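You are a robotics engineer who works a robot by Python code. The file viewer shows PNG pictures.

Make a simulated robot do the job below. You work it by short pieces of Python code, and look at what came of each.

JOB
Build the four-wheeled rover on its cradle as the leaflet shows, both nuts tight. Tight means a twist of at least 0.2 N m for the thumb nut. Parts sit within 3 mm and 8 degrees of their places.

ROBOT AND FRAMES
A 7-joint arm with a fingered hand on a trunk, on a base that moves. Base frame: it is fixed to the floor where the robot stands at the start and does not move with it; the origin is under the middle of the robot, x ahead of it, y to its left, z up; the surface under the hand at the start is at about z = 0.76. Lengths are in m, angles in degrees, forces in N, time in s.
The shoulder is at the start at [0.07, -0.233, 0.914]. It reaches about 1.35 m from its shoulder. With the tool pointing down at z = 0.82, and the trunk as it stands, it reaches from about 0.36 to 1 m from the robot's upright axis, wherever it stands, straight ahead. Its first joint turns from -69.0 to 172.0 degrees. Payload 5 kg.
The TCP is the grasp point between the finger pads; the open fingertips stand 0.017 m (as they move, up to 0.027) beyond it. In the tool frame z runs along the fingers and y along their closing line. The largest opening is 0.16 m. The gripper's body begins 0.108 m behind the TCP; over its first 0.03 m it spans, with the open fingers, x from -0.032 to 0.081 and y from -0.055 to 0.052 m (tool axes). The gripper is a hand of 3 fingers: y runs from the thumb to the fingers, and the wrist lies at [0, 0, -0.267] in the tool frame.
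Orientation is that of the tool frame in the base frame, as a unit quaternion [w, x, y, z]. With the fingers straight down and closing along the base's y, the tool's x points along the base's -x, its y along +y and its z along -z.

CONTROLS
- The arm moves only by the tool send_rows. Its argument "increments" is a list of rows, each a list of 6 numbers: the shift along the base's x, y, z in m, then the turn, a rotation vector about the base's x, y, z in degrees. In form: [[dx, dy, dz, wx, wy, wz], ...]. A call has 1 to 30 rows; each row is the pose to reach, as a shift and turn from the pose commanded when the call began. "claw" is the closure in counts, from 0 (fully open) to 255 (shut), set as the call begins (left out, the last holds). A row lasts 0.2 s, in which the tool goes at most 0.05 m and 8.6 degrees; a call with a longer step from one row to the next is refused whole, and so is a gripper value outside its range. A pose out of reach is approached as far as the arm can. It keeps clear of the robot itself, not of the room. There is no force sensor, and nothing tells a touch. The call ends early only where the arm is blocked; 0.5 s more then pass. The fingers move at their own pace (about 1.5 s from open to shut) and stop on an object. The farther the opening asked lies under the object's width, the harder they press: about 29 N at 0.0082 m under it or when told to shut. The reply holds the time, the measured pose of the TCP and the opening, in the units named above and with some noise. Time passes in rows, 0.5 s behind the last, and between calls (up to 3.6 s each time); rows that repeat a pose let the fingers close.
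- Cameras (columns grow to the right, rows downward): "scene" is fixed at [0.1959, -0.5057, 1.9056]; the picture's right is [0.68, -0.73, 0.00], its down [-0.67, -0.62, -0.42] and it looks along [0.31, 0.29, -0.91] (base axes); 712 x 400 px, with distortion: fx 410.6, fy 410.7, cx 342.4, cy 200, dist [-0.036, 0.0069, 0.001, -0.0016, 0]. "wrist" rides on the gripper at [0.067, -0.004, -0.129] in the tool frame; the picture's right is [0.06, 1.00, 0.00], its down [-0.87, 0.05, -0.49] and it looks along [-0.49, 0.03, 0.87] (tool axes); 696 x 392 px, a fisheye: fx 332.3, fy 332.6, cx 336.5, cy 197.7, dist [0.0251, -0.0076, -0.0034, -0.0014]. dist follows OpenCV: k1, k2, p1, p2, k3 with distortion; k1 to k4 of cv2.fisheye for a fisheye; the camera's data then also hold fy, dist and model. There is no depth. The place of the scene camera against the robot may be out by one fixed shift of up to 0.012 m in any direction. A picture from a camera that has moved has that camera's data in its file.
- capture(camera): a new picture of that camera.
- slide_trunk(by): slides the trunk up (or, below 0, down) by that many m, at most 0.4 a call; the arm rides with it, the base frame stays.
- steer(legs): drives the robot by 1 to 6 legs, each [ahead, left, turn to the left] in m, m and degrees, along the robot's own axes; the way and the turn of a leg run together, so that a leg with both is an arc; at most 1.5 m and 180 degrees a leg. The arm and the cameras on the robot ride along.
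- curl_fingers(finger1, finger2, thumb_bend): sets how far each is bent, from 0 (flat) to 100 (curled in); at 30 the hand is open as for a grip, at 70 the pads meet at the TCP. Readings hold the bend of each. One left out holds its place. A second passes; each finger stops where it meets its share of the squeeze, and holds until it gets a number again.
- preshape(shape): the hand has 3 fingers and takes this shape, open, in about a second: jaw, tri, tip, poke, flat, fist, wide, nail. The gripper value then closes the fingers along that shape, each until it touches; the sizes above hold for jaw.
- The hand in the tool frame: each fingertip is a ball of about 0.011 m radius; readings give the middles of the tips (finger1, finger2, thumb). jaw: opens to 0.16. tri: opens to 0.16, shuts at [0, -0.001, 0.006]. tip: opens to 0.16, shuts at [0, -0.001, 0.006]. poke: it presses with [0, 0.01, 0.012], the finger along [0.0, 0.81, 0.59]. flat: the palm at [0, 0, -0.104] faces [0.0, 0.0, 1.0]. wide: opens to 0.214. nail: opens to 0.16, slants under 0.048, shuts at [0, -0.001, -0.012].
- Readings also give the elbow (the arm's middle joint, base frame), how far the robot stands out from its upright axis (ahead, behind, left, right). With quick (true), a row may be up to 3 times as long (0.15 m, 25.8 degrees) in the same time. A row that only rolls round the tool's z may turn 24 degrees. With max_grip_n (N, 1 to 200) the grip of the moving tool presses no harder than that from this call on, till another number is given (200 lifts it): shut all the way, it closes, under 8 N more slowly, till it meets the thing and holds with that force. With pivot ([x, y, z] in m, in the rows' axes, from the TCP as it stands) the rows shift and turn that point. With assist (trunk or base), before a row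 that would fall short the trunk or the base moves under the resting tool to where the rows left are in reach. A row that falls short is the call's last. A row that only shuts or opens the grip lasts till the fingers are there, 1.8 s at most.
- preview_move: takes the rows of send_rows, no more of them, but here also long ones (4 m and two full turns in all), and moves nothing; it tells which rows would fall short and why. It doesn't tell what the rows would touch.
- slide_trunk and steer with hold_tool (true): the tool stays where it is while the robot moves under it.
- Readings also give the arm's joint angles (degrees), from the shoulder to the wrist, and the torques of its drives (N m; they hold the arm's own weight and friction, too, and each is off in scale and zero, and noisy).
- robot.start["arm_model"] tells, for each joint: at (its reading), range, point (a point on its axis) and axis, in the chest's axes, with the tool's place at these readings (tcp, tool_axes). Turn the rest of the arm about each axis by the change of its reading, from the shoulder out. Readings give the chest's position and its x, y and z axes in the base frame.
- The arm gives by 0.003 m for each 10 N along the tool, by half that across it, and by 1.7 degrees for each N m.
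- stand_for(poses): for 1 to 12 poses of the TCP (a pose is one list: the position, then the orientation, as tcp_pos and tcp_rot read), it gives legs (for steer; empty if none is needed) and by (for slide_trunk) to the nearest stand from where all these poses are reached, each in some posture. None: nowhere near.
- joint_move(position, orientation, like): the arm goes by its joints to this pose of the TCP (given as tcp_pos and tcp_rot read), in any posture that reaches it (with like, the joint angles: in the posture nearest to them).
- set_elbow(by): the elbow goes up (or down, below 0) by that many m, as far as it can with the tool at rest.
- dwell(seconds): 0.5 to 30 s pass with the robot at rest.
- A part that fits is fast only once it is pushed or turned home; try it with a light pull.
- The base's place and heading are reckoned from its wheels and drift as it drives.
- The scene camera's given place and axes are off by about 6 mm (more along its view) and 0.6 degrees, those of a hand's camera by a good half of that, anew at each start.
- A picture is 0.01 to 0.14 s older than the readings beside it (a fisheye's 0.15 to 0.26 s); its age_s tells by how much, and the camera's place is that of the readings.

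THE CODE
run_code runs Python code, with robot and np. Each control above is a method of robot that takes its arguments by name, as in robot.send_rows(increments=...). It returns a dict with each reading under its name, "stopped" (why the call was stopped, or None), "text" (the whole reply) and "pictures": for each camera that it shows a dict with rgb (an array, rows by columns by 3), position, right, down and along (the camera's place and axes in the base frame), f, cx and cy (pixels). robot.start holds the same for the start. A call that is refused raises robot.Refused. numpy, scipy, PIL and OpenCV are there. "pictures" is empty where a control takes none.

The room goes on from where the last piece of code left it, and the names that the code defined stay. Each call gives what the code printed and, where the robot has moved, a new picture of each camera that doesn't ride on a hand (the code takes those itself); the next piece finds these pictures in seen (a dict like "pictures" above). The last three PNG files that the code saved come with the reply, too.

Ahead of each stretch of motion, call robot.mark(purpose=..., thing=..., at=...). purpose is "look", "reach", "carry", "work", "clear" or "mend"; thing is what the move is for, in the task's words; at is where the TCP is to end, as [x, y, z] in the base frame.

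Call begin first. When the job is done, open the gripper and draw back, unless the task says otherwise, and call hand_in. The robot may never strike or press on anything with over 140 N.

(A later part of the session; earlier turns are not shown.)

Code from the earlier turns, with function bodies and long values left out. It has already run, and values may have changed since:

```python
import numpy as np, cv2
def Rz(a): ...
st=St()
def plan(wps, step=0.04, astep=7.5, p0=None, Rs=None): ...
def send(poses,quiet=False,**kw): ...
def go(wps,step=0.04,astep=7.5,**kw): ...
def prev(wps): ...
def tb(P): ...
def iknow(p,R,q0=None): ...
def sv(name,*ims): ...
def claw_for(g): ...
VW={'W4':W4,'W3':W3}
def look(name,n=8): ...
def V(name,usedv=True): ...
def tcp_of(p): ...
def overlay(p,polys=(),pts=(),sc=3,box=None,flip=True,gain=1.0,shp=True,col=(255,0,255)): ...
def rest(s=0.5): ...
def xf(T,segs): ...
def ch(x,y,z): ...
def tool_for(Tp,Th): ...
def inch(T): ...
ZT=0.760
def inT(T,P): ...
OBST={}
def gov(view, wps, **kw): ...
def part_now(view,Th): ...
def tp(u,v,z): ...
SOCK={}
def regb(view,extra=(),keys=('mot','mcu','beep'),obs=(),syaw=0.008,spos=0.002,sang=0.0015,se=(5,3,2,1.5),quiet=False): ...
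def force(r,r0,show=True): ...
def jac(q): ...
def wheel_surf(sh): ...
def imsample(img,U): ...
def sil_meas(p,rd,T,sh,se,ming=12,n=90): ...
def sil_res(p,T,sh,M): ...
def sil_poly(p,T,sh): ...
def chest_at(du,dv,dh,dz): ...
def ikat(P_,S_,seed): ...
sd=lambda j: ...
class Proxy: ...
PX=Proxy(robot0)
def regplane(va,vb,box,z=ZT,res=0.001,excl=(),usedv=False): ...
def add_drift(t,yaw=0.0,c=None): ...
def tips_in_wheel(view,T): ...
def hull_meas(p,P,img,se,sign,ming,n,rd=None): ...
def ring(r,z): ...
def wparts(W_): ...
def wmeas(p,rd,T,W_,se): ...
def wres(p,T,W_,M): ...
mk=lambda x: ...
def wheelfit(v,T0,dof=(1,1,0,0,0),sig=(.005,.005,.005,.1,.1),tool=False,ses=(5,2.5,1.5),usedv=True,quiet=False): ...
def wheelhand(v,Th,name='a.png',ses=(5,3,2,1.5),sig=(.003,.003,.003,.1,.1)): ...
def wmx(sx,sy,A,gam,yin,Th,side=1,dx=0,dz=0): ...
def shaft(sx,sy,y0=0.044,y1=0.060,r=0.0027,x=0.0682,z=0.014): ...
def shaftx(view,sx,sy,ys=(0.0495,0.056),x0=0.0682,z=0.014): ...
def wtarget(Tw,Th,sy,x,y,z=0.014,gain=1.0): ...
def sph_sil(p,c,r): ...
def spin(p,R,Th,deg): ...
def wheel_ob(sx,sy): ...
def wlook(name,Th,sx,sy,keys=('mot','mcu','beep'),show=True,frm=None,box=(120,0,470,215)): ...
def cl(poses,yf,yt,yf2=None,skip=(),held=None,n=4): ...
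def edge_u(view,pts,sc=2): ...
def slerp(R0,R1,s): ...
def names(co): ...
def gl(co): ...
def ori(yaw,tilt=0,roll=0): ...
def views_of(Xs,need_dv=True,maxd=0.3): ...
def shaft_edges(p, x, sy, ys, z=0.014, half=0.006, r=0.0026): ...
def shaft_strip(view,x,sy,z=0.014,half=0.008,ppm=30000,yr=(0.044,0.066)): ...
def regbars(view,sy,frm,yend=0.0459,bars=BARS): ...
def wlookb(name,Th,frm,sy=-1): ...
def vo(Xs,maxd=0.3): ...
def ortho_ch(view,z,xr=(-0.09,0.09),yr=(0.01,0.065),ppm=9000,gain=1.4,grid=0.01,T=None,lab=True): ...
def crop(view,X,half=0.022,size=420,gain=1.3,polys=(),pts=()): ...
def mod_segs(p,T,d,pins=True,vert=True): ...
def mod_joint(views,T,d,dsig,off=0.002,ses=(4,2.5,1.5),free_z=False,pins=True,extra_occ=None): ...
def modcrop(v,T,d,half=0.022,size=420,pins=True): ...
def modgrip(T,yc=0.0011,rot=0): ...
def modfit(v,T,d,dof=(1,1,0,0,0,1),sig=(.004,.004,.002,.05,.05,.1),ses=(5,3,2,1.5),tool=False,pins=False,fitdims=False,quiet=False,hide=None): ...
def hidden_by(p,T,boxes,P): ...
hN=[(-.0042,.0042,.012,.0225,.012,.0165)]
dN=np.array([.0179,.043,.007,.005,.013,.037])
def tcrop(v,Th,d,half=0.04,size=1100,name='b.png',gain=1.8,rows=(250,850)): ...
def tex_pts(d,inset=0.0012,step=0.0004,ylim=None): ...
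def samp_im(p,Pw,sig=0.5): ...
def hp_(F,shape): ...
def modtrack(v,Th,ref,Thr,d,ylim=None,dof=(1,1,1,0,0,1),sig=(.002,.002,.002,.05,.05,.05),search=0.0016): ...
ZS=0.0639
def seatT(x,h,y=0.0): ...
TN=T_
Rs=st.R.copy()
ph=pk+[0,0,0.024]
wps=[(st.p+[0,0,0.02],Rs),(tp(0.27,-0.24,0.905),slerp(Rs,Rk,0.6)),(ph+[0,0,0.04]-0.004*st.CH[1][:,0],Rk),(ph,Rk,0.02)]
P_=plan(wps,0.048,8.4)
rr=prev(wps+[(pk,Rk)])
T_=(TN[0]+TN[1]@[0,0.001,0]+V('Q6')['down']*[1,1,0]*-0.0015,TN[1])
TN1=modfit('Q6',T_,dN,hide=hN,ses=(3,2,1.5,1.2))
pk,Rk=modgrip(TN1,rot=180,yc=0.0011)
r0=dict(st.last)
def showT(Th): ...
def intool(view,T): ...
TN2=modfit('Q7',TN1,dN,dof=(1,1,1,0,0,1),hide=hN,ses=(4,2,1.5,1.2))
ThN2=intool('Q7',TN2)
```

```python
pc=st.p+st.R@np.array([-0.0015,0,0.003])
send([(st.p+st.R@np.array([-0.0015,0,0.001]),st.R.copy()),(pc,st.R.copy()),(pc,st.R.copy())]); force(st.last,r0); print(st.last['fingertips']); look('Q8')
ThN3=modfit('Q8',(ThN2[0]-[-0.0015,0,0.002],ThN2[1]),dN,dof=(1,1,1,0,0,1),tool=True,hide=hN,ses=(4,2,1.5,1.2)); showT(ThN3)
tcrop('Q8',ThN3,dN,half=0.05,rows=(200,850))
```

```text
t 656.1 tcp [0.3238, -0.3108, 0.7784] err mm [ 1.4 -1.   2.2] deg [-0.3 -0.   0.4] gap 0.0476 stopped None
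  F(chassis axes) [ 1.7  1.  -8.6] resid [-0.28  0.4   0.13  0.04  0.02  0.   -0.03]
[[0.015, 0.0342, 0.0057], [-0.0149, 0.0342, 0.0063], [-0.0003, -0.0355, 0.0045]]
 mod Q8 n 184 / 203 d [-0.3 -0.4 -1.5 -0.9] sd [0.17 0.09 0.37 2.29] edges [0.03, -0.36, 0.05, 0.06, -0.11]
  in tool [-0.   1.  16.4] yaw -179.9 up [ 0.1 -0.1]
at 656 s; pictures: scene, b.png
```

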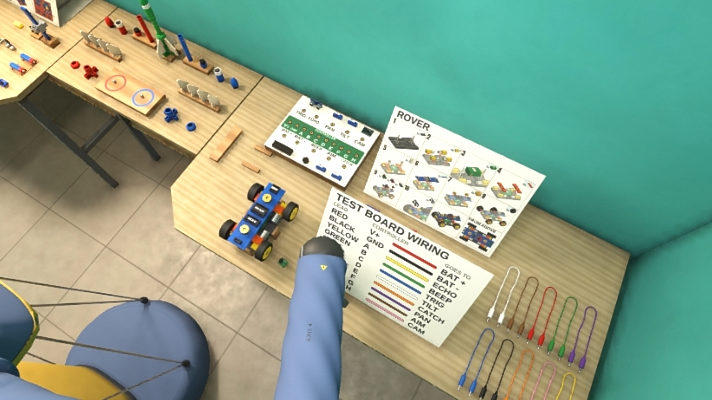

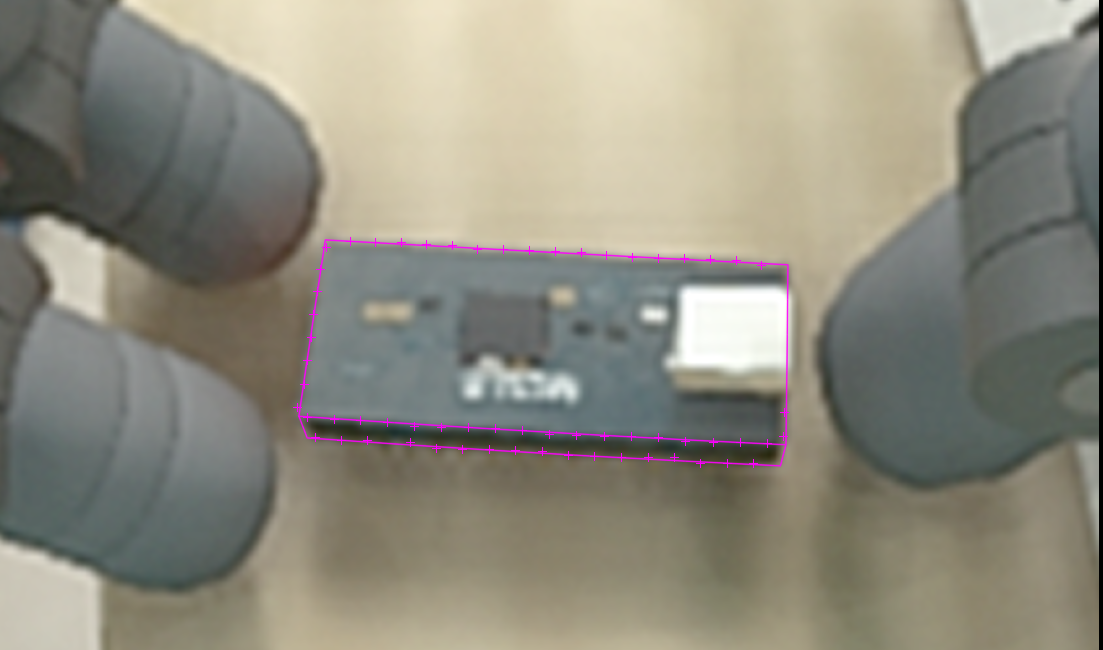

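```python
TN3=(lambda t,Rv:(t+Rv@ThN3[0],Rv@ThN3[1]))(*tcp_of(V('Q8')))
def pinchT(T,D,fin=1,rot=180,zg=0.0167,yc=0.0):
    # tool pose: the line from the thumb to the finger lies along the part's y (rot 0: finger at +y)
    phi=np.degrees(np.arcsin(0.015/D)); sg=1 if fin==1 else -1
    R_=T[1]@Rz(rot)@np.diag([-1.,1.,-1.])@Rz(sg*phi)
    return T[0]+T[1][:,2]*zg-R_@np.array([sg*0.0075,yc,0]),R_
for fin in(1,2):
    pk,Rk=pinchT(TN3,0.0624,fin); sg=1 if fin==1 else -1
    tips=[TN3[1].T@(pk+Rk@np.array(X)-TN3[0])*1000 for X in([sg*.015,.0342,.006],[0,-.0355,.005],[-sg*.015,.08,.006])]
    print(fin,np.round(tips,1).tolist(),cl((pk,Rk),*((0.0342,0.0355,0.08) if fin==1 else (0.08,0.0355,0.0342)),n=2))
    pm,Rm=pinchT(seatT(-0.0199,-0.007),0.0624,fin); print('  seat',iknow(pm,Rm,[99,56,-119,121,-68,-7,-117]),cl((pm,Rm),*((0.030,0.0306,0.08) if fin==1 else (0.08,0.0306,0.030)),n=4))
```

```text
1 [[-0.9, -35.0, 10.7], [1.3, 36.3, 11.7], [-41.1, -72.2, 10.7]] [('table', 2.3, 'thtip'), ('card', 4.8, 'thtip')]
  seat (array([  97.,   56., -119.,  121.,  -68.,   -8., -103.]), np.True_, np.float64(0.187)) [('sock', -0.5, 'thtip'), ('pcb', 1.8, 'f1tip'), ('wFR', 15.0, 'f2tip'), ('nutN', 21.5, 'f1tip')]
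2 [[0.9, -35.0, 10.7], [-1.3, 36.3, 11.7], [41.1, -72.2, 10.7]] [('table', 2.3, 'thtip'), ('card', 4.6, 'thtip')]
  seat (array([  98.,   55., -120.,  119.,  -68.,   -7., -132.]), np.True_, np.float64(0.18)) [('sock', -0.5, 'thtip'), ('pcb', 1.8, 'f2tip'), ('nutN', 21.4, 'f2tip'), ('spN', 29.5, 'thtip')]
at 656 s; pictures: none, as the robot has not moved
```

```python
pk,Rk=pinchT(TN3,0.0624,1,zg=0.0166)
# the last picture was taken with the arm pressed 3 mm, so aim by the picture before it
t7,R7=tcp_of(V('Q7')); e7=t7-VW['Q7']['cmd_p']; E7=R7@VW['Q7']['cmd_R'].T
pk7,Rk7=pinchT(TN2,0.0624,1,zg=0.0169); pc=pk7-e7; Rc=E7.T@Rk7
print(np.round((pc-st.p)*1000,1))
send([(st.p+[0,0,0.0045],st.R.copy()),((st.p+pc)/2+[0,0,0.003],slerp(st.R,Rc,0.5)),(pc+[0,0,0.0015],Rc),(pc-[0,0,0.0005],Rc),(pc-[0,0,0.0005],Rc)],max_grip_n=12); force(st.last,r0); look('Q9')
TN4=modfit('Q9',TN2,dN,dof=(1,1,1,0,0,1),hide=hN,ses=(4,2,1.5,1.2)); ThN4=intool('Q9',TN4)
def tipsin(view,Th): print('  tips in part',[np.round(Th[1].T@(np.array(X)-Th[0])*1000,1).tolist() for X in VW[view]['rd']['fingertips']])
tipsin('Q9',ThN4); tcrop('Q9',ThN4,dN,half=0.05,rows=(200,850))
```

```text
[0.9 7.  3. ]
t 657.3 tcp [0.3252, -0.3029, 0.7786] err mm [ 1.9 -0.1 -0.1] deg [-0.   0.2 -0.2] gap 0.0481 stopped None
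  F(chassis axes) [ 0.4 -0.1 -2. ] resid [-0.1  -0.03  0.03  0.08 -0.   -0.02 -0.02]
 mod Q9 n 160 / 203 d [-0.3  0.3 -1.2 -9.2] sd [0.14 0.07 0.33 2.45] edges [0.13, -0.15, 0.06, -0.02, -0.04]
  in tool [ 7.8  0.4 17.2] yaw 166.2 up [-0.   0.3]
  tips in part [[-1.0, -34.5, 11.7], [-30.1, -27.3, 11.1], [1.3, 36.7, 11.7]]
at 657 s; pictures: scene, b.png
```

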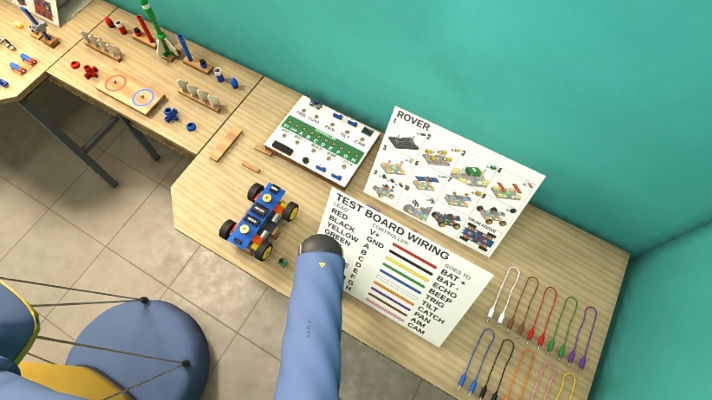

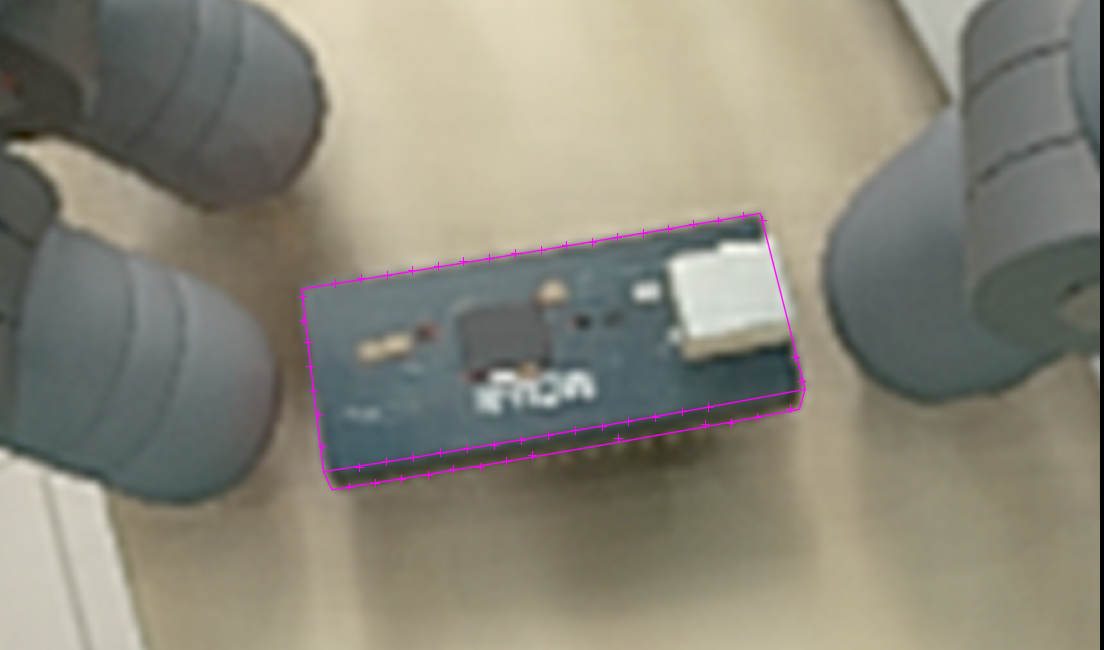

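```python
r=PX.curl_fingers(finger1=63,finger2=42,thumb_bend=62); st.last=r; print(r['fingertips'],r['bend'],r['finger_gap']); look('Q10')
NY=(-0.018,0.016)
ThN5=modtrack('Q10',ThN4,'Q9',ThN4,dN,NY); tipsin('Q10',ThN5)
PX.mark(purpose='carry',thing='Nano, to the MCU socket',at=ch(-0.02,0,0.085).tolist())
go([(st.p+[0,0,0.006],None,0.004)]); rest(); look('Q11'); print(st.last['fingertips'],st.last['clock'])
ThN6=modtrack('Q11',ThN5,'Q10',ThN5,dN,NY); st.mp=st.mp[:0]; tcrop('Q11',ThN6,dN,half=0.05,rows=(200,850))
```

```text
[[0.0148, 0.0326, 0.0069], [-0.0148, 0.0609, 0.0069], [-0.0005, -0.0275, 0.0021]] [59.0, 45.0, 61.0] 0.0472
 track Q10 cost 26.4 d [-0.49 -3.92  0.05 42.8 ] sd [0.39 0.09 0.88 6.68]
  in tool [ 8.2  4.4 17.2] yaw 163.8 up [-0.   0.3]
  tips in part [[-1.6, -28.9, 10.4], [-37.9, -47.8, 10.6], [0.5, 33.1, 15.0]]
t 659.4 tcp [0.3257, -0.3037, 0.784] err mm [ 2.4 -0.9 -0.7] deg [ 0.1  0.  -0.2] gap 0.0472 stopped None
[[0.0144, 0.0332, 0.0075], [-0.0149, 0.0662, 0.007], [-0.0001, -0.0292, 0.0051]] 659.9
 track Q11 cost 20.0 d [ 0.61  2.19 -0.36 -7.73] sd [0.37 0.1  0.87 6.66]
  in tool [ 8.2  2.1 17.6] yaw 164.2 up [-0.   0.3]
at 660 s; pictures: scene, b.png
```

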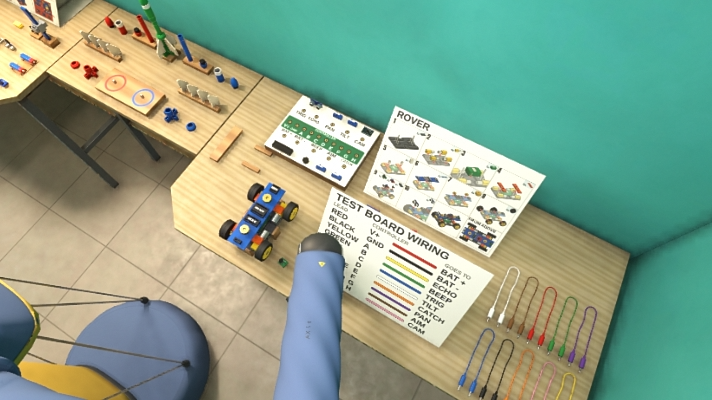

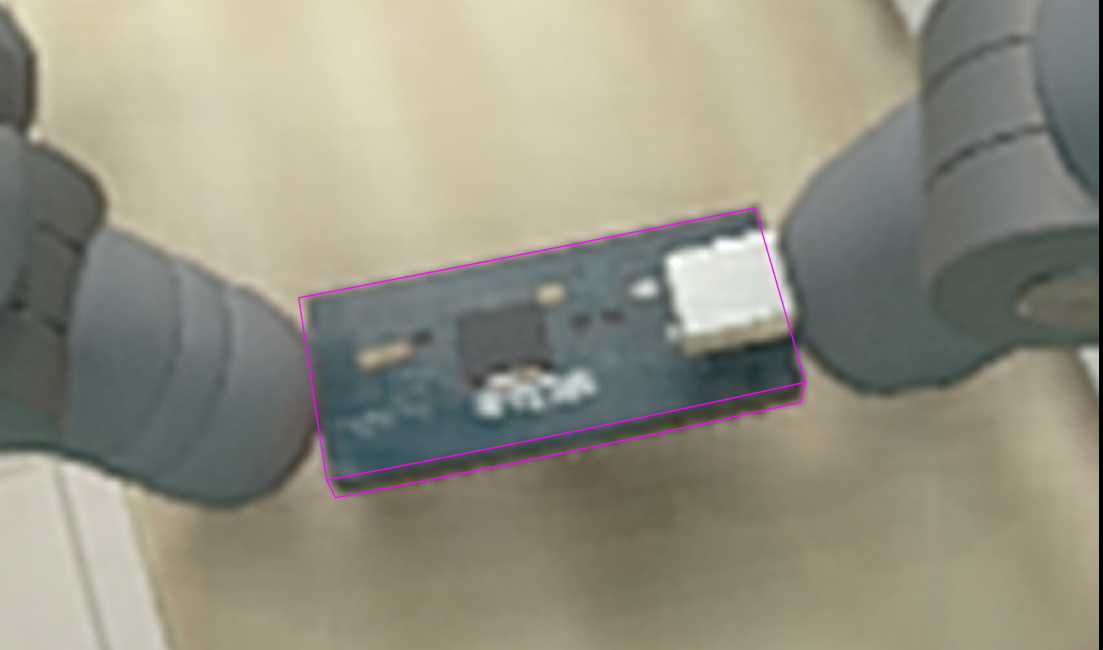

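```python
rest(2.5); look('Q12'); print(st.last['fingertips'],st.last['clock'])
ThN7=modtrack('Q12',ThN6,'Q11',ThN6,dN,NY,dof=(1,1,1,1,1,1))
T_=modfit('Q12',ThN6,dN,dof=(1,1,1,1,1,1),tool=True,hide=hN,ses=(2,1.5,1.2),sig=(.002,.002,.001,.03,.08,.05)); showT(T_)
a=crop('Q11',TN4[0]+[0,0,.016],0.04,800,gain=1.8); b=crop('Q12',TN4[0]+[0,0,.016],0.04,800,gain=1.8); sv('a.png',a[150:650],b[150:650])
```

```text
[[0.0155, 0.033, 0.0092], [-0.0149, 0.0662, 0.007], [-0.0004, -0.0269, 0.0053]] 662.4
 track Q12 cost 20.0 d [-0.31 -1.79 -1.23  6.45  4.14 16.21] sd [ 0.39  0.09  0.92 31.43 32.07 13.1 ]
  in tool [ 8.3  3.8 18.8] yaw 163.3 up [0.3 0.6]
 mod Q12 n 150 / 203 d [-0.4 -0.3 -1.4 16.9 15.8 10.3] sd [ 0.19  0.22  0.5  22.85 11.3   9.17] edges [-0.01, None, -0.05, 0.08, -0.01]
  in tool [ 7.6  2.3 19. ] yaw 163.6 up [1.1 0.9]
at 662 s; pictures: scene, a.png
```

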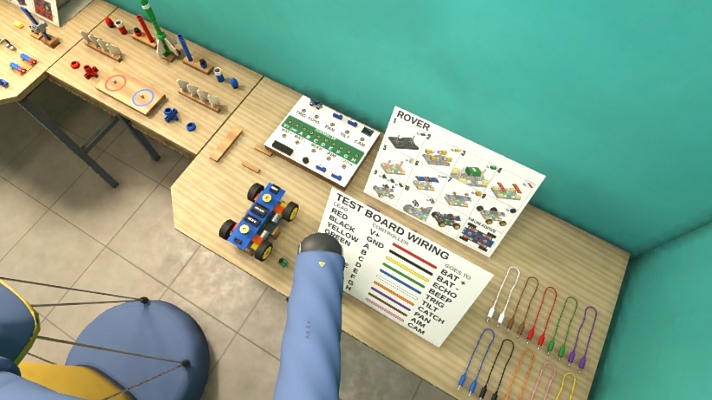

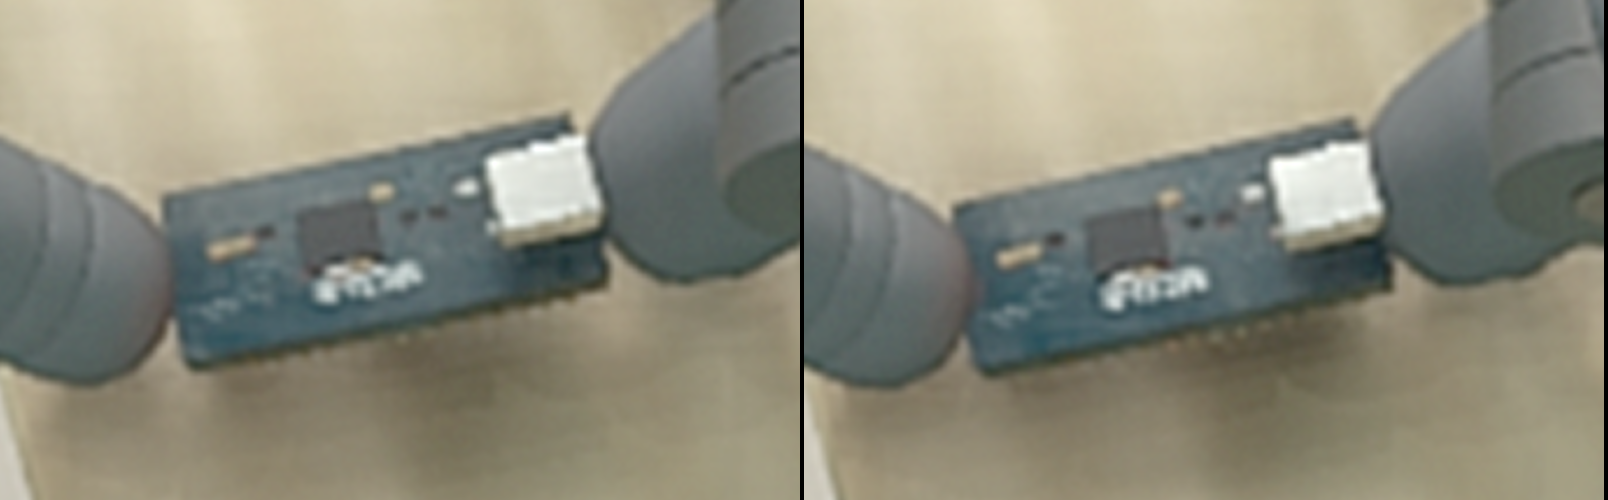

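```python
import inspect
look('Q13'); 
ThN8=modtrack('Q13',ThN7,'Q12',ThN7,dN,NY)
tipsin('Q13',ThN8)
tcrop('Q13',ThN8,dN)
pS,RS=tool_for(seatT(-0.0199,0.006),ThN8)
print(pS,tb(pS), RS)
print(inch((pS,RS)))
print(st.rx.keys())
print(OBST.keys())
```

```text
track Q13 cost 0.2 d [ 0.   -0.    0.   -0.12] sd [0.32 0.08 0.77 5.58]
  in tool [ 8.3  3.8 18.8] yaw 163.3 up [0.3 0.6]
  tips in part [[-1.5, -29.9, 9.9], [-40.2, -52.9, 12.3], [0.4, 32.1, 13.2]]
[ 0.32596192 -0.03582336  0.88929108] [ 0.31262359 -0.09899989  0.88929108] [[ 0.9973899  -0.07203339  0.00495857]
 [-0.07198093 -0.99735536 -0.01005164]
 [ 0.00566951  0.00966848 -0.99993719]]
(array([-26.8,   6.3,  88.6]), array([179.45,  -0.32, -16.7 ]))
dict_keys(['WA2', 'WA3', 'WA4', 'WA5', 'WA6', 'WB1', 'WB2', 'WB3', 'WB4', 'WD6', 'WD7', 'Q5b'])
dict_keys(['studs', 'pins', 'walls', 'cradle', 'card', 'leaflet', 'testboard', 'wall', 'motNR', 'motFL', 'red', 'motNL', 'motFR', 'battery', 'barF', 'barN', 'strip1', 'strip2', 'spF', 'spN', 'rest', 'pcb', 'sock', 'sensor', 'nutF', 'nutN', 'green', 'wFL', 'wRL', 'wRR', 'wFR'])
at 662 s; pictures: b.png
```

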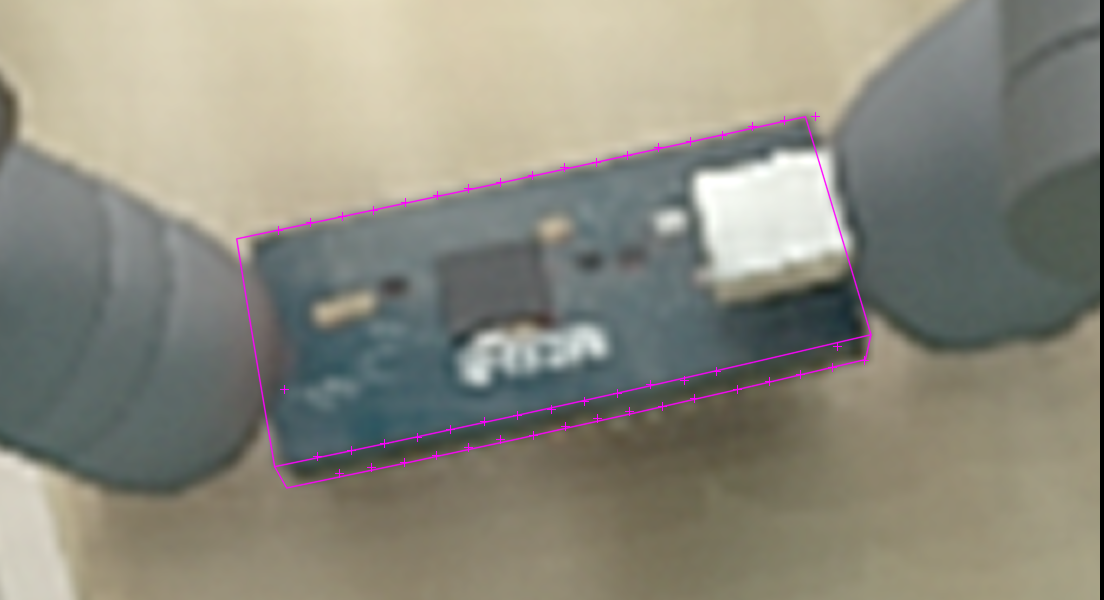

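```python
u0=tb(st.p); print(u0)
Rm=slerp(st.R,RS,0.5) if True else None
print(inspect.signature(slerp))
p1=tp(u0[0]-0.004,u0[1],0.800)
p2=tp(u0[0]-0.004,u0[1]+0.02,0.85)
pH=pS+np.array([0,0,0.014])
p3=tp(0.285,-0.22,0.915)
wps=[(p1,None,0.008),(p2,slerp(st.R,RS,0.15),0.025),(p3,slerp(st.R,RS,0.7),0.035),(pH+[0,0,0.012],RS,0.03),(pH,RS,0.012)]
P=plan(wps); print(len(P))
print(cl(P,0.033,0.027,yf2=0.066,n=6))
r=prev(wps); print(r if isinstance(r,str) else {k:v for k,v in r.items() if k not in('pictures',)})
```

```text
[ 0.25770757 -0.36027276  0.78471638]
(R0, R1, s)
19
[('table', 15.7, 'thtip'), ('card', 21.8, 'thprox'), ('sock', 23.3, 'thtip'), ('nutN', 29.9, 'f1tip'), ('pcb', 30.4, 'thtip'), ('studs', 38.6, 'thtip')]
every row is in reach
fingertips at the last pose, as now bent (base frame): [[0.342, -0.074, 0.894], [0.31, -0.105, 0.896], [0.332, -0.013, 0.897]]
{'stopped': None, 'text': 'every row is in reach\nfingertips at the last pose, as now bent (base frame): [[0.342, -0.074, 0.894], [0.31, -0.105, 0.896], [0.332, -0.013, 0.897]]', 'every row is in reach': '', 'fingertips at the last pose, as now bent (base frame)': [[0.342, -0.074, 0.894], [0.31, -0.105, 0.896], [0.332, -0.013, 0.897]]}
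at 662 s; pictures: scene
```

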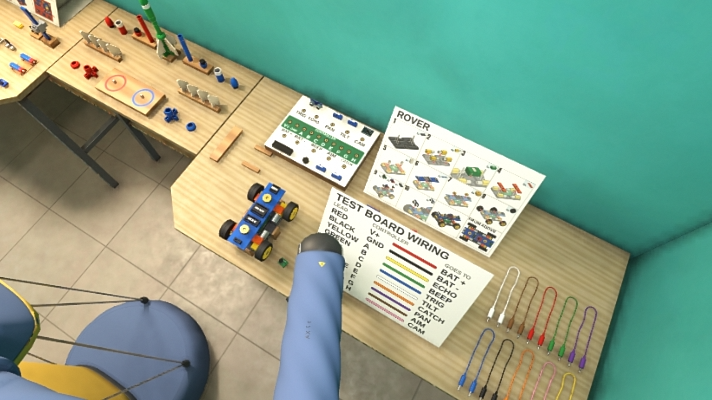

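```python
PX.mark(purpose='carry',thing='Nano controller module to the MCU socket',at=[float(x) for x in pS])
r=send(P[:3]); look('Q14',n=4)
ThN9=modtrack('Q14',ThN8,'Q12',ThN7,dN,NY); tipsin('Q14',ThN9); print(r['fingertips'])
ok=np.linalg.norm(ThN9[0]-ThN8[0])<0.002
print(ok)
if ok:
    r=send(P[3:]); rest(); look('Q15')
    ThN10=modtrack('Q15',ThN9,'Q12',ThN7,dN,NY); tipsin('Q15',ThN10); print(r['fingertips'],r['joint angles'])
    sv('a.png',overlay(V('Q15'),sc=2))
    tcrop('Q15',ThN10,dN)
else: tcrop('Q14',ThN9,dN)
```

```text
t 663.5 tcp [0.3213, -0.2965, 0.8176] err mm [3.2 0.5 0.9] deg [ 0.3 -0.2 -0.1] gap 0.0469 stopped None
 track Q14 cost 8.5 d [-0.02 -0.01 -0.02 -0.31] sd [0.34 0.09 0.79 5.91]
  in tool [ 8.3  3.9 18.8] yaw 163.3 up [0.3 0.6]
  tips in part [[-1.5, -29.9, 9.9], [-40.2, -52.9, 12.3], [0.4, 32.1, 13.2]]
[[0.0155, 0.033, 0.0092], [-0.0149, 0.0662, 0.007], [-0.0004, -0.0269, 0.0053]]
True
t 667.1 tcp [0.3276, -0.035, 0.9027] err mm [ 1.6  0.8 -0.6] deg [0.2 0.2 0.1] gap 0.0466 stopped None
 track Q15 cost 62.2 d [-0.35 -0.03 -0.82  5.84] sd [0.38 0.09 0.91 7.21]
  in tool [ 8.   4.  19.6] yaw 163.0 up [0.3 0.6]
  tips in part [[-1.3, -29.8, 10.8], [-40.1, -52.7, 13.1], [1.0, 32.1, 14.0]]
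[[0.0155, 0.033, 0.0092], [-0.0149, 0.0662, 0.007], [-0.0004, -0.0269, 0.0053]] [99.7, 56.3, -117.5, 123.5, -71.3, -6.6, -98.3]
at 668 s; pictures: scene, a.png, b.png
```

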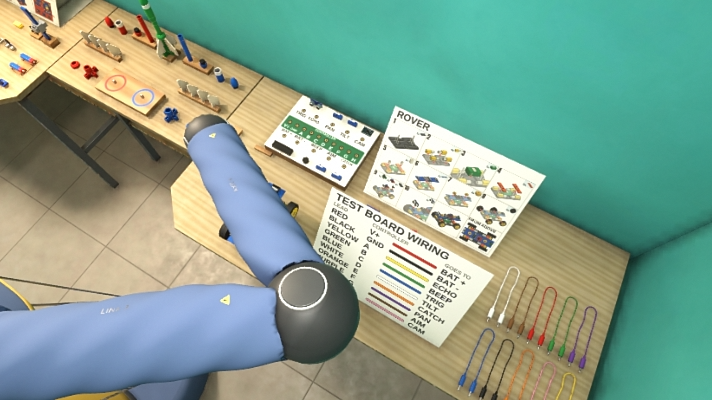

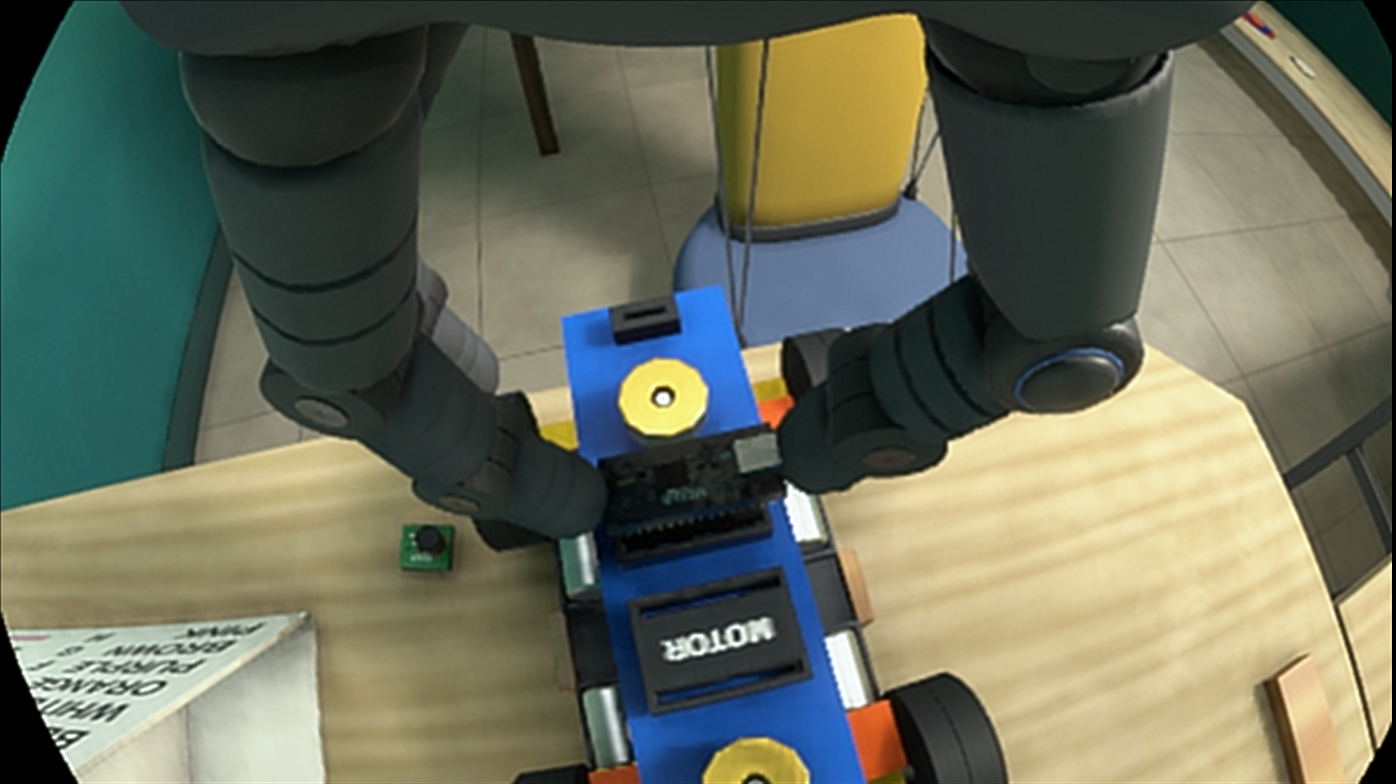

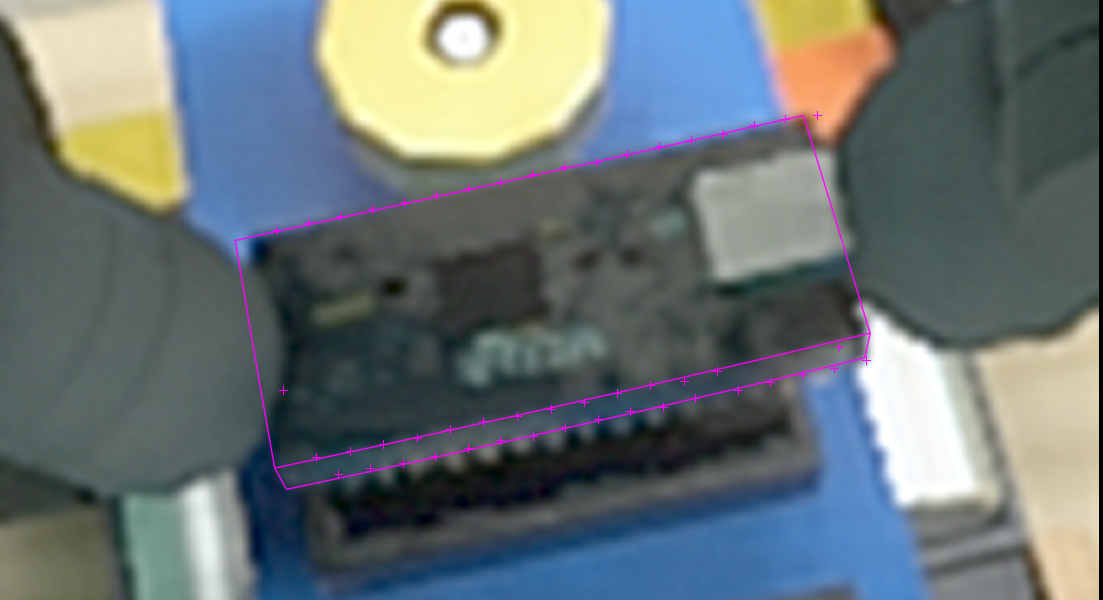

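```python
def modpts(view,Th,d,top=0.005):
    t,Rv=tcp_of(V(view)); T=(t+Rv@Th[0],Rv@Th[1])
    W,L=d[0]/2+.001,d[1]/2+.001
    return inT(T,np.array([[a*W,b*L,z] for a in(-1,1) for b in(-1,1) for z in(0,d[2]+d[3]+top)]))
print(dN, st.rx['Q5b'])
x=regb('Q15',[modpts('Q15',ThN10,dN)],keys=('mot','mcu','beep'),x0=st.rx['Q5b'])
print(x)
part_now('Q15',ThN10); part_now('Q15',ThN9)
```

```text
[0.0179 0.043  0.007  0.005  0.013  0.037 ] [-1.35471271e-03 -4.93269310e-04 -2.54261741e-03 -5.74275524e-05
 -1.69625944e-03 -1.16864999e-04 -3.31050510e-03]
 regb Q15 n 306 / 356 med 0.22 dv [-1.3 -1.  -1.8] [ 0.01 -0.13 -0.   -0.07]
None
 part in chassis (array([-18.5,   1.5,  79.3]), array([ 0.14, -0.27,  0.38]))
 part in chassis (array([-18.2,   1.5,  80.1]), array([ 0.14, -0.26,  0.05]))
at 668 s; pictures: none, as the robot has not moved
```

```python
print(SOCK)
def sockpolys():
    out=[]
    for x0,x1,hy in [(-30.4,-9.3,21.1),(0.9,31.6,21),(80.3,103,11.6),(-92.9,-83.4,10.8)]:
        out.append(np.array([ch(a/1000,b/1000,ZS) for a,b in[(x0,-hy),(x1,-hy),(x1,hy),(x0,hy),(x0,-hy)]]))
    return out
def pinlines(T,d):
    return [inT(T,np.array([[s*d[4]/2,-d[5]/2,z],[s*d[4]/2,d[5]/2,z]])) for s in(-1,1) for z in (0,)]
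T=part_now('Q15',ThN10)
sv('a.png',crop('Q15',ch(-0.012,0,ZS),0.045,1100,gain=2.2,polys=sockpolys()+pinlines(T,dN)))
```

```text
{'mot': array([0.00069334, 0.03168853, 0.02091491, 0.0084189 ]), 'mcu': array([-0.03055156, -0.00966529,  0.02146472,  0.00884845]), 'beep': array([0.08022415, 0.1029864 , 0.01198325, 0.00824251]), 'sens': array([-0.092 , -0.084 ,  0.011 ,  0.0085])}
 part in chassis (array([-18.5,   1.5,  79.3]), array([ 0.14, -0.27,  0.38]))
at 668 s; pictures: a.png
```

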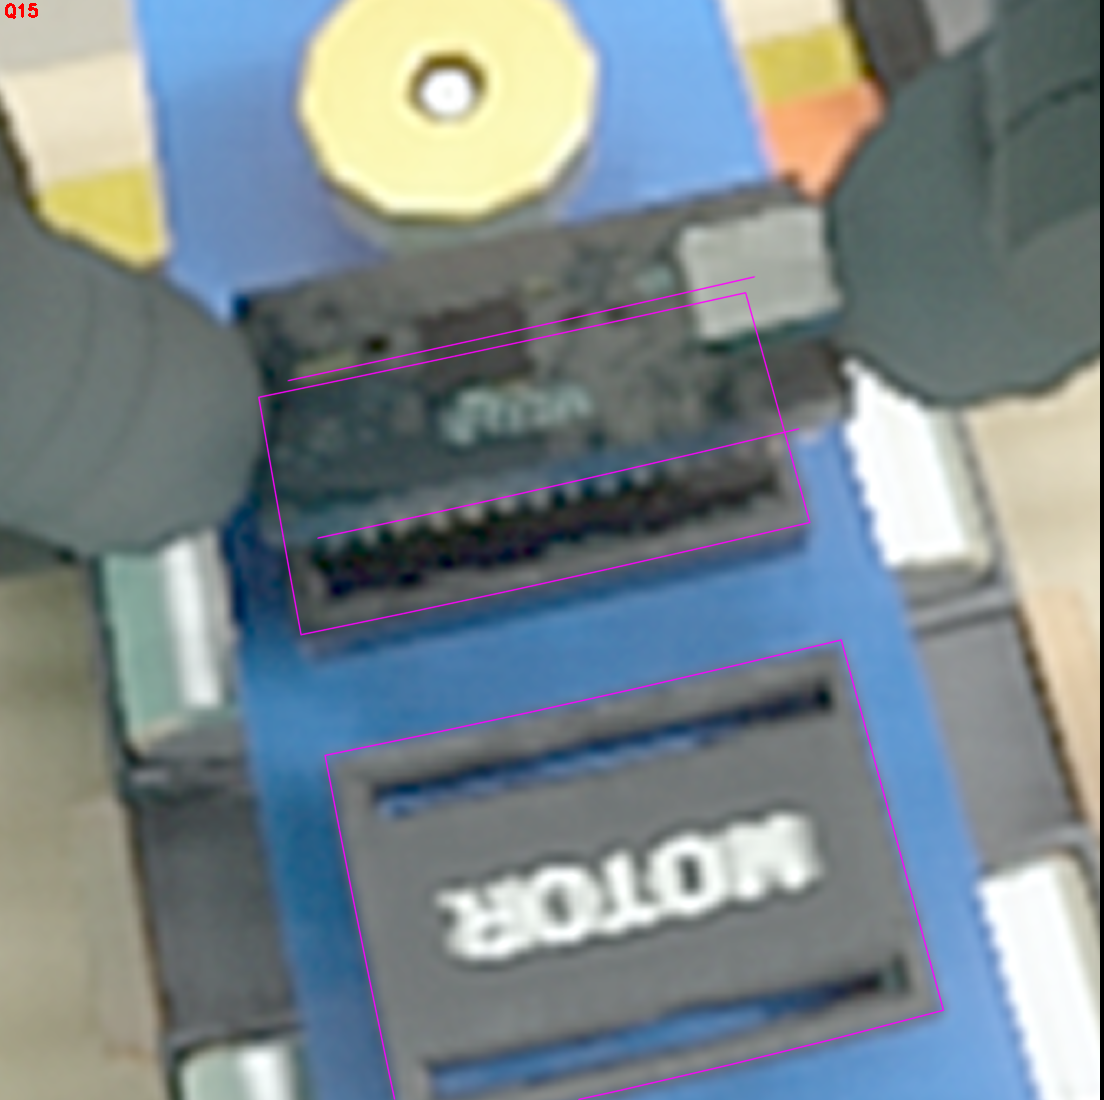

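```python
ThN=(ThN10[0]+ThN10[1]@[0.0004,0,0],ThN10[1])
pa,Ra=tool_for(seatT(-0.0200,0.009),ThN); pb,Rb=tool_for(seatT(-0.0200,0.003),ThN)
r=gov('Q15',[(pa,Ra,0.006),(pb,Rb,0.004)]); rest(); look('Q16'); rH=st.last
ThN11=modtrack('Q16',ThN10,'Q15',ThN10,dN,NY); tipsin('Q16',ThN11)
regb('Q16',[modpts('Q16',ThN11,dN)],keys=('mot','mcu','beep'),x0=st.rx['Q15'])
T=part_now('Q16',ThN11)
sv('a.png',crop('Q16',ch(-0.016,0,ZS),0.034,1100,gain=2.6,polys=sockpolys()+pinlines(T,dN)))
sv('b.png',crop('Q16',ch(-0.016,0,ZS),0.034,1100,gain=3))
```

```text
t 668.6 tcp [0.326, -0.0384, 0.8891] err mm [ 1.4 -0.9 -1.9] deg [ 0.1  0.4 -0.1] gap 0.0466 stopped None
 track Q16 cost 5.4 d [-0.01  0.01 -0.04 -0.77] sd [0.32 0.08 0.77 5.38]
  in tool [ 8.   4.  19.7] yaw 163.0 up [0.3 0.6]
  tips in part [[-1.3, -29.9, 10.8], [-40.1, -52.7, 13.2], [1.0, 32.1, 14.0]]
 regb Q16 n 308 / 348 med 0.21 dv [-1.5 -0.5 -2.6] [ 0.03 -0.16 -0.01 -0.17]
 part in chassis (array([-21.3,  -1.4,  67.3]), array([ 0.04,  0.19, -0.24]))
at 669 s; pictures: scene, a.png, b.png
```

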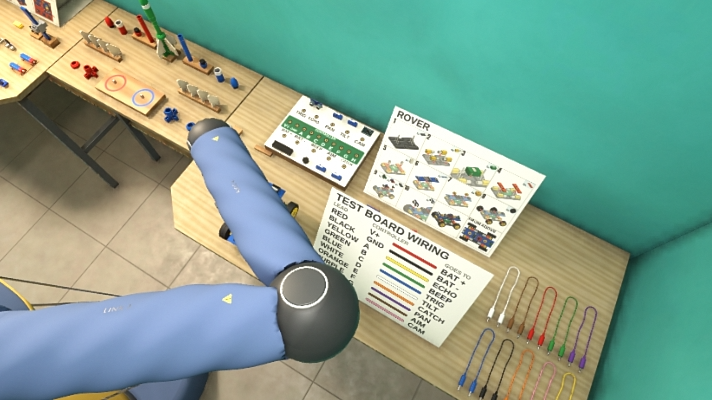

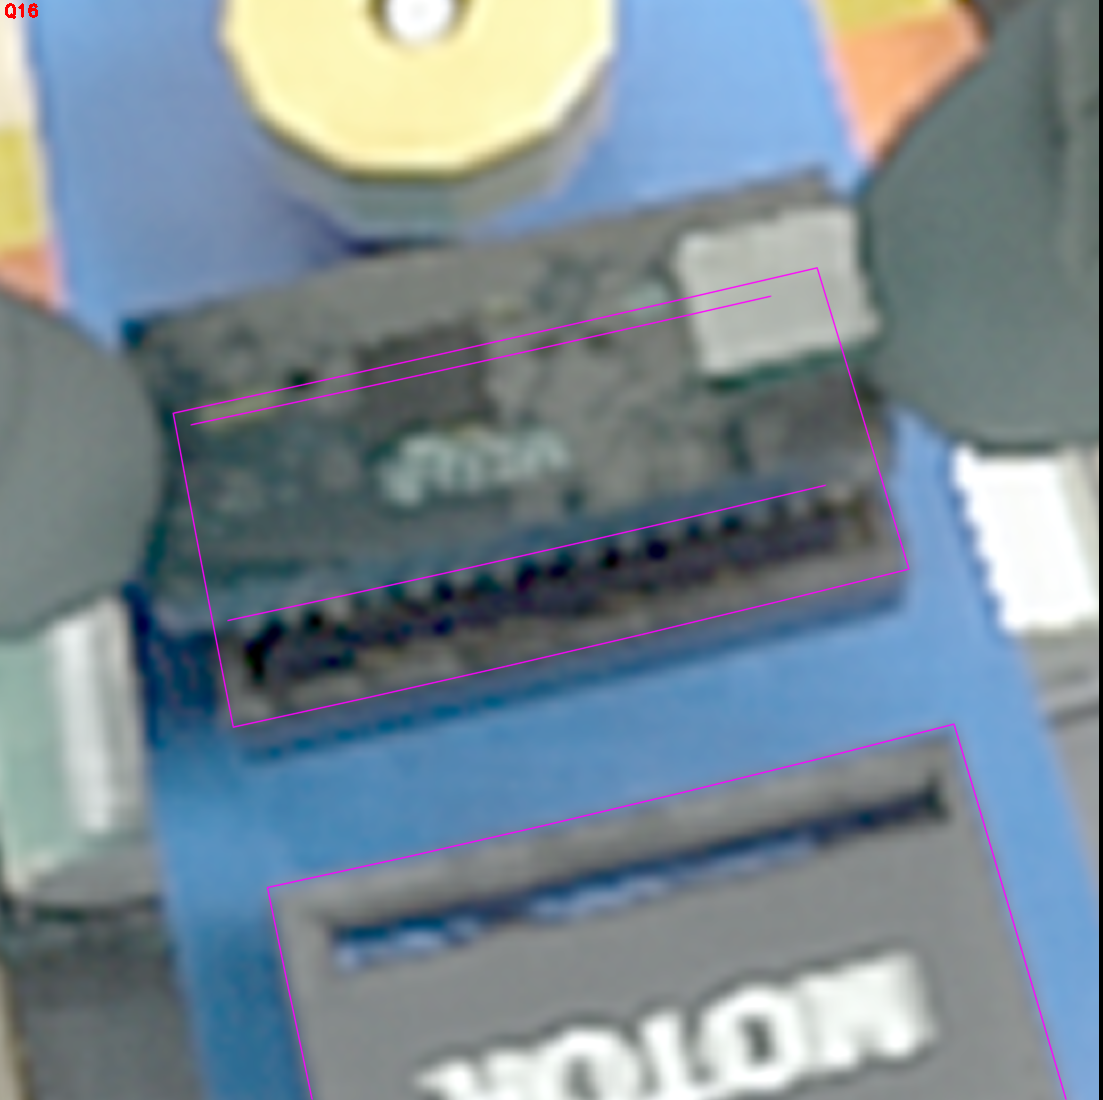

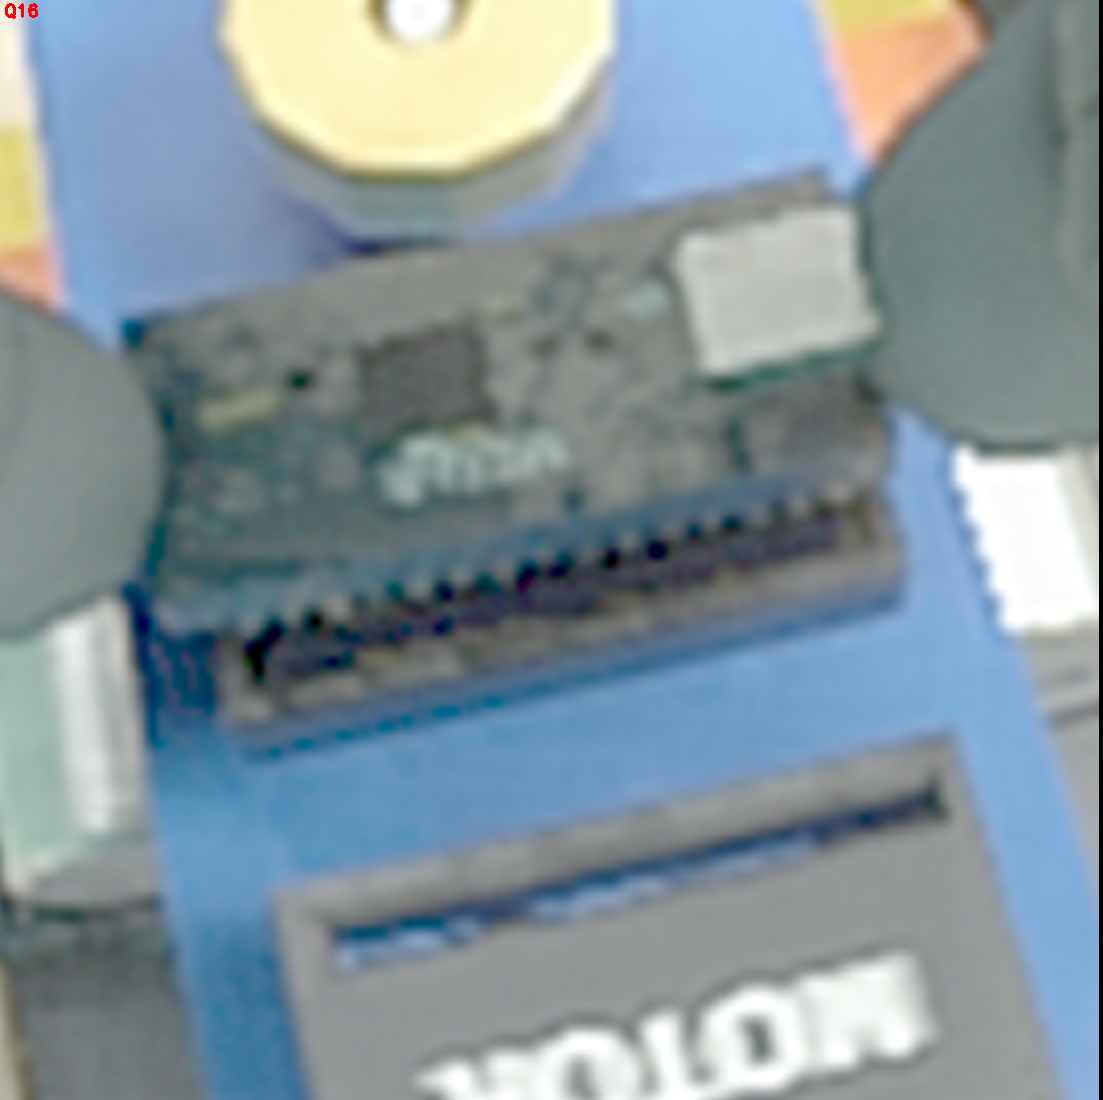

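```python
PX.mark(purpose='work',thing='press the Nano controller module into the MCU socket',at=[float(x) for x in pS-[0,0,0.013]])
ThN=(ThN11[0]+ThN11[1]@[0.0005,0.0007,0],ThN11[1])
pa,Ra=tool_for(seatT(-0.0199,0.002),ThN); pb,Rb=tool_for(seatT(-0.0199,-0.003),ThN)
r=gov('Q16',[(pa,None,0.002),(pb,None,0.0018)]); rest(); look('Q17'); force(st.last,rH)
ThN12=modtrack('Q17',ThN11,'Q16',ThN11,dN,NY,dof=(1,1,1,1,1,1)); tipsin('Q17',ThN12); print(st.last['fingertips'])
regb('Q17',[modpts('Q17',ThN12,dN)],keys=('mot','mcu','beep'),x0=st.rx['Q16'])
T=part_now('Q17',ThN12)
sv('a.png',crop('Q17',ch(-0.016,0,ZS),0.034,1100,gain=2.6,polys=sockpolys()+pinlines(T,dN)))
```

```text
t 670.2 tcp [0.3267, -0.0361, 0.8837] err mm [ 1.5  0.6 -0.8] deg [ 0.1  0.3 -0.1] gap 0.0466 stopped None
  F(chassis axes) [ 0.5 -0.5 -3. ] resid [ 0.03  0.25 -0.03  0.14  0.01 -0.02  0.03]
 track Q17 cost 42.9 d [-0.1   0.02  2.03  3.98  8.92  2.89] sd [ 0.39  0.09  0.9  32.83 33.37 13.71]
  in tool [ 7.8  4.  17.7] yaw 162.9 up [0.9 0.6]
  tips in part [[-1.3, -29.9, 8.9], [-40.1, -52.6, 11.0], [1.2, 32.1, 11.9]]
[[0.0155, 0.033, 0.0092], [-0.0149, 0.0662, 0.007], [-0.0004, -0.0269, 0.0053]]
 regb Q17 n 306 / 342 med 0.21 dv [-1.4  0.4 -1.4] [ 0.05 -0.17 -0.   -0.1 ]
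 part in chassis (array([-19.5,  -0.5,  64. ]), array([ 0.23,  0.63, -0.04]))
at 671 s; pictures: scene, a.png
```

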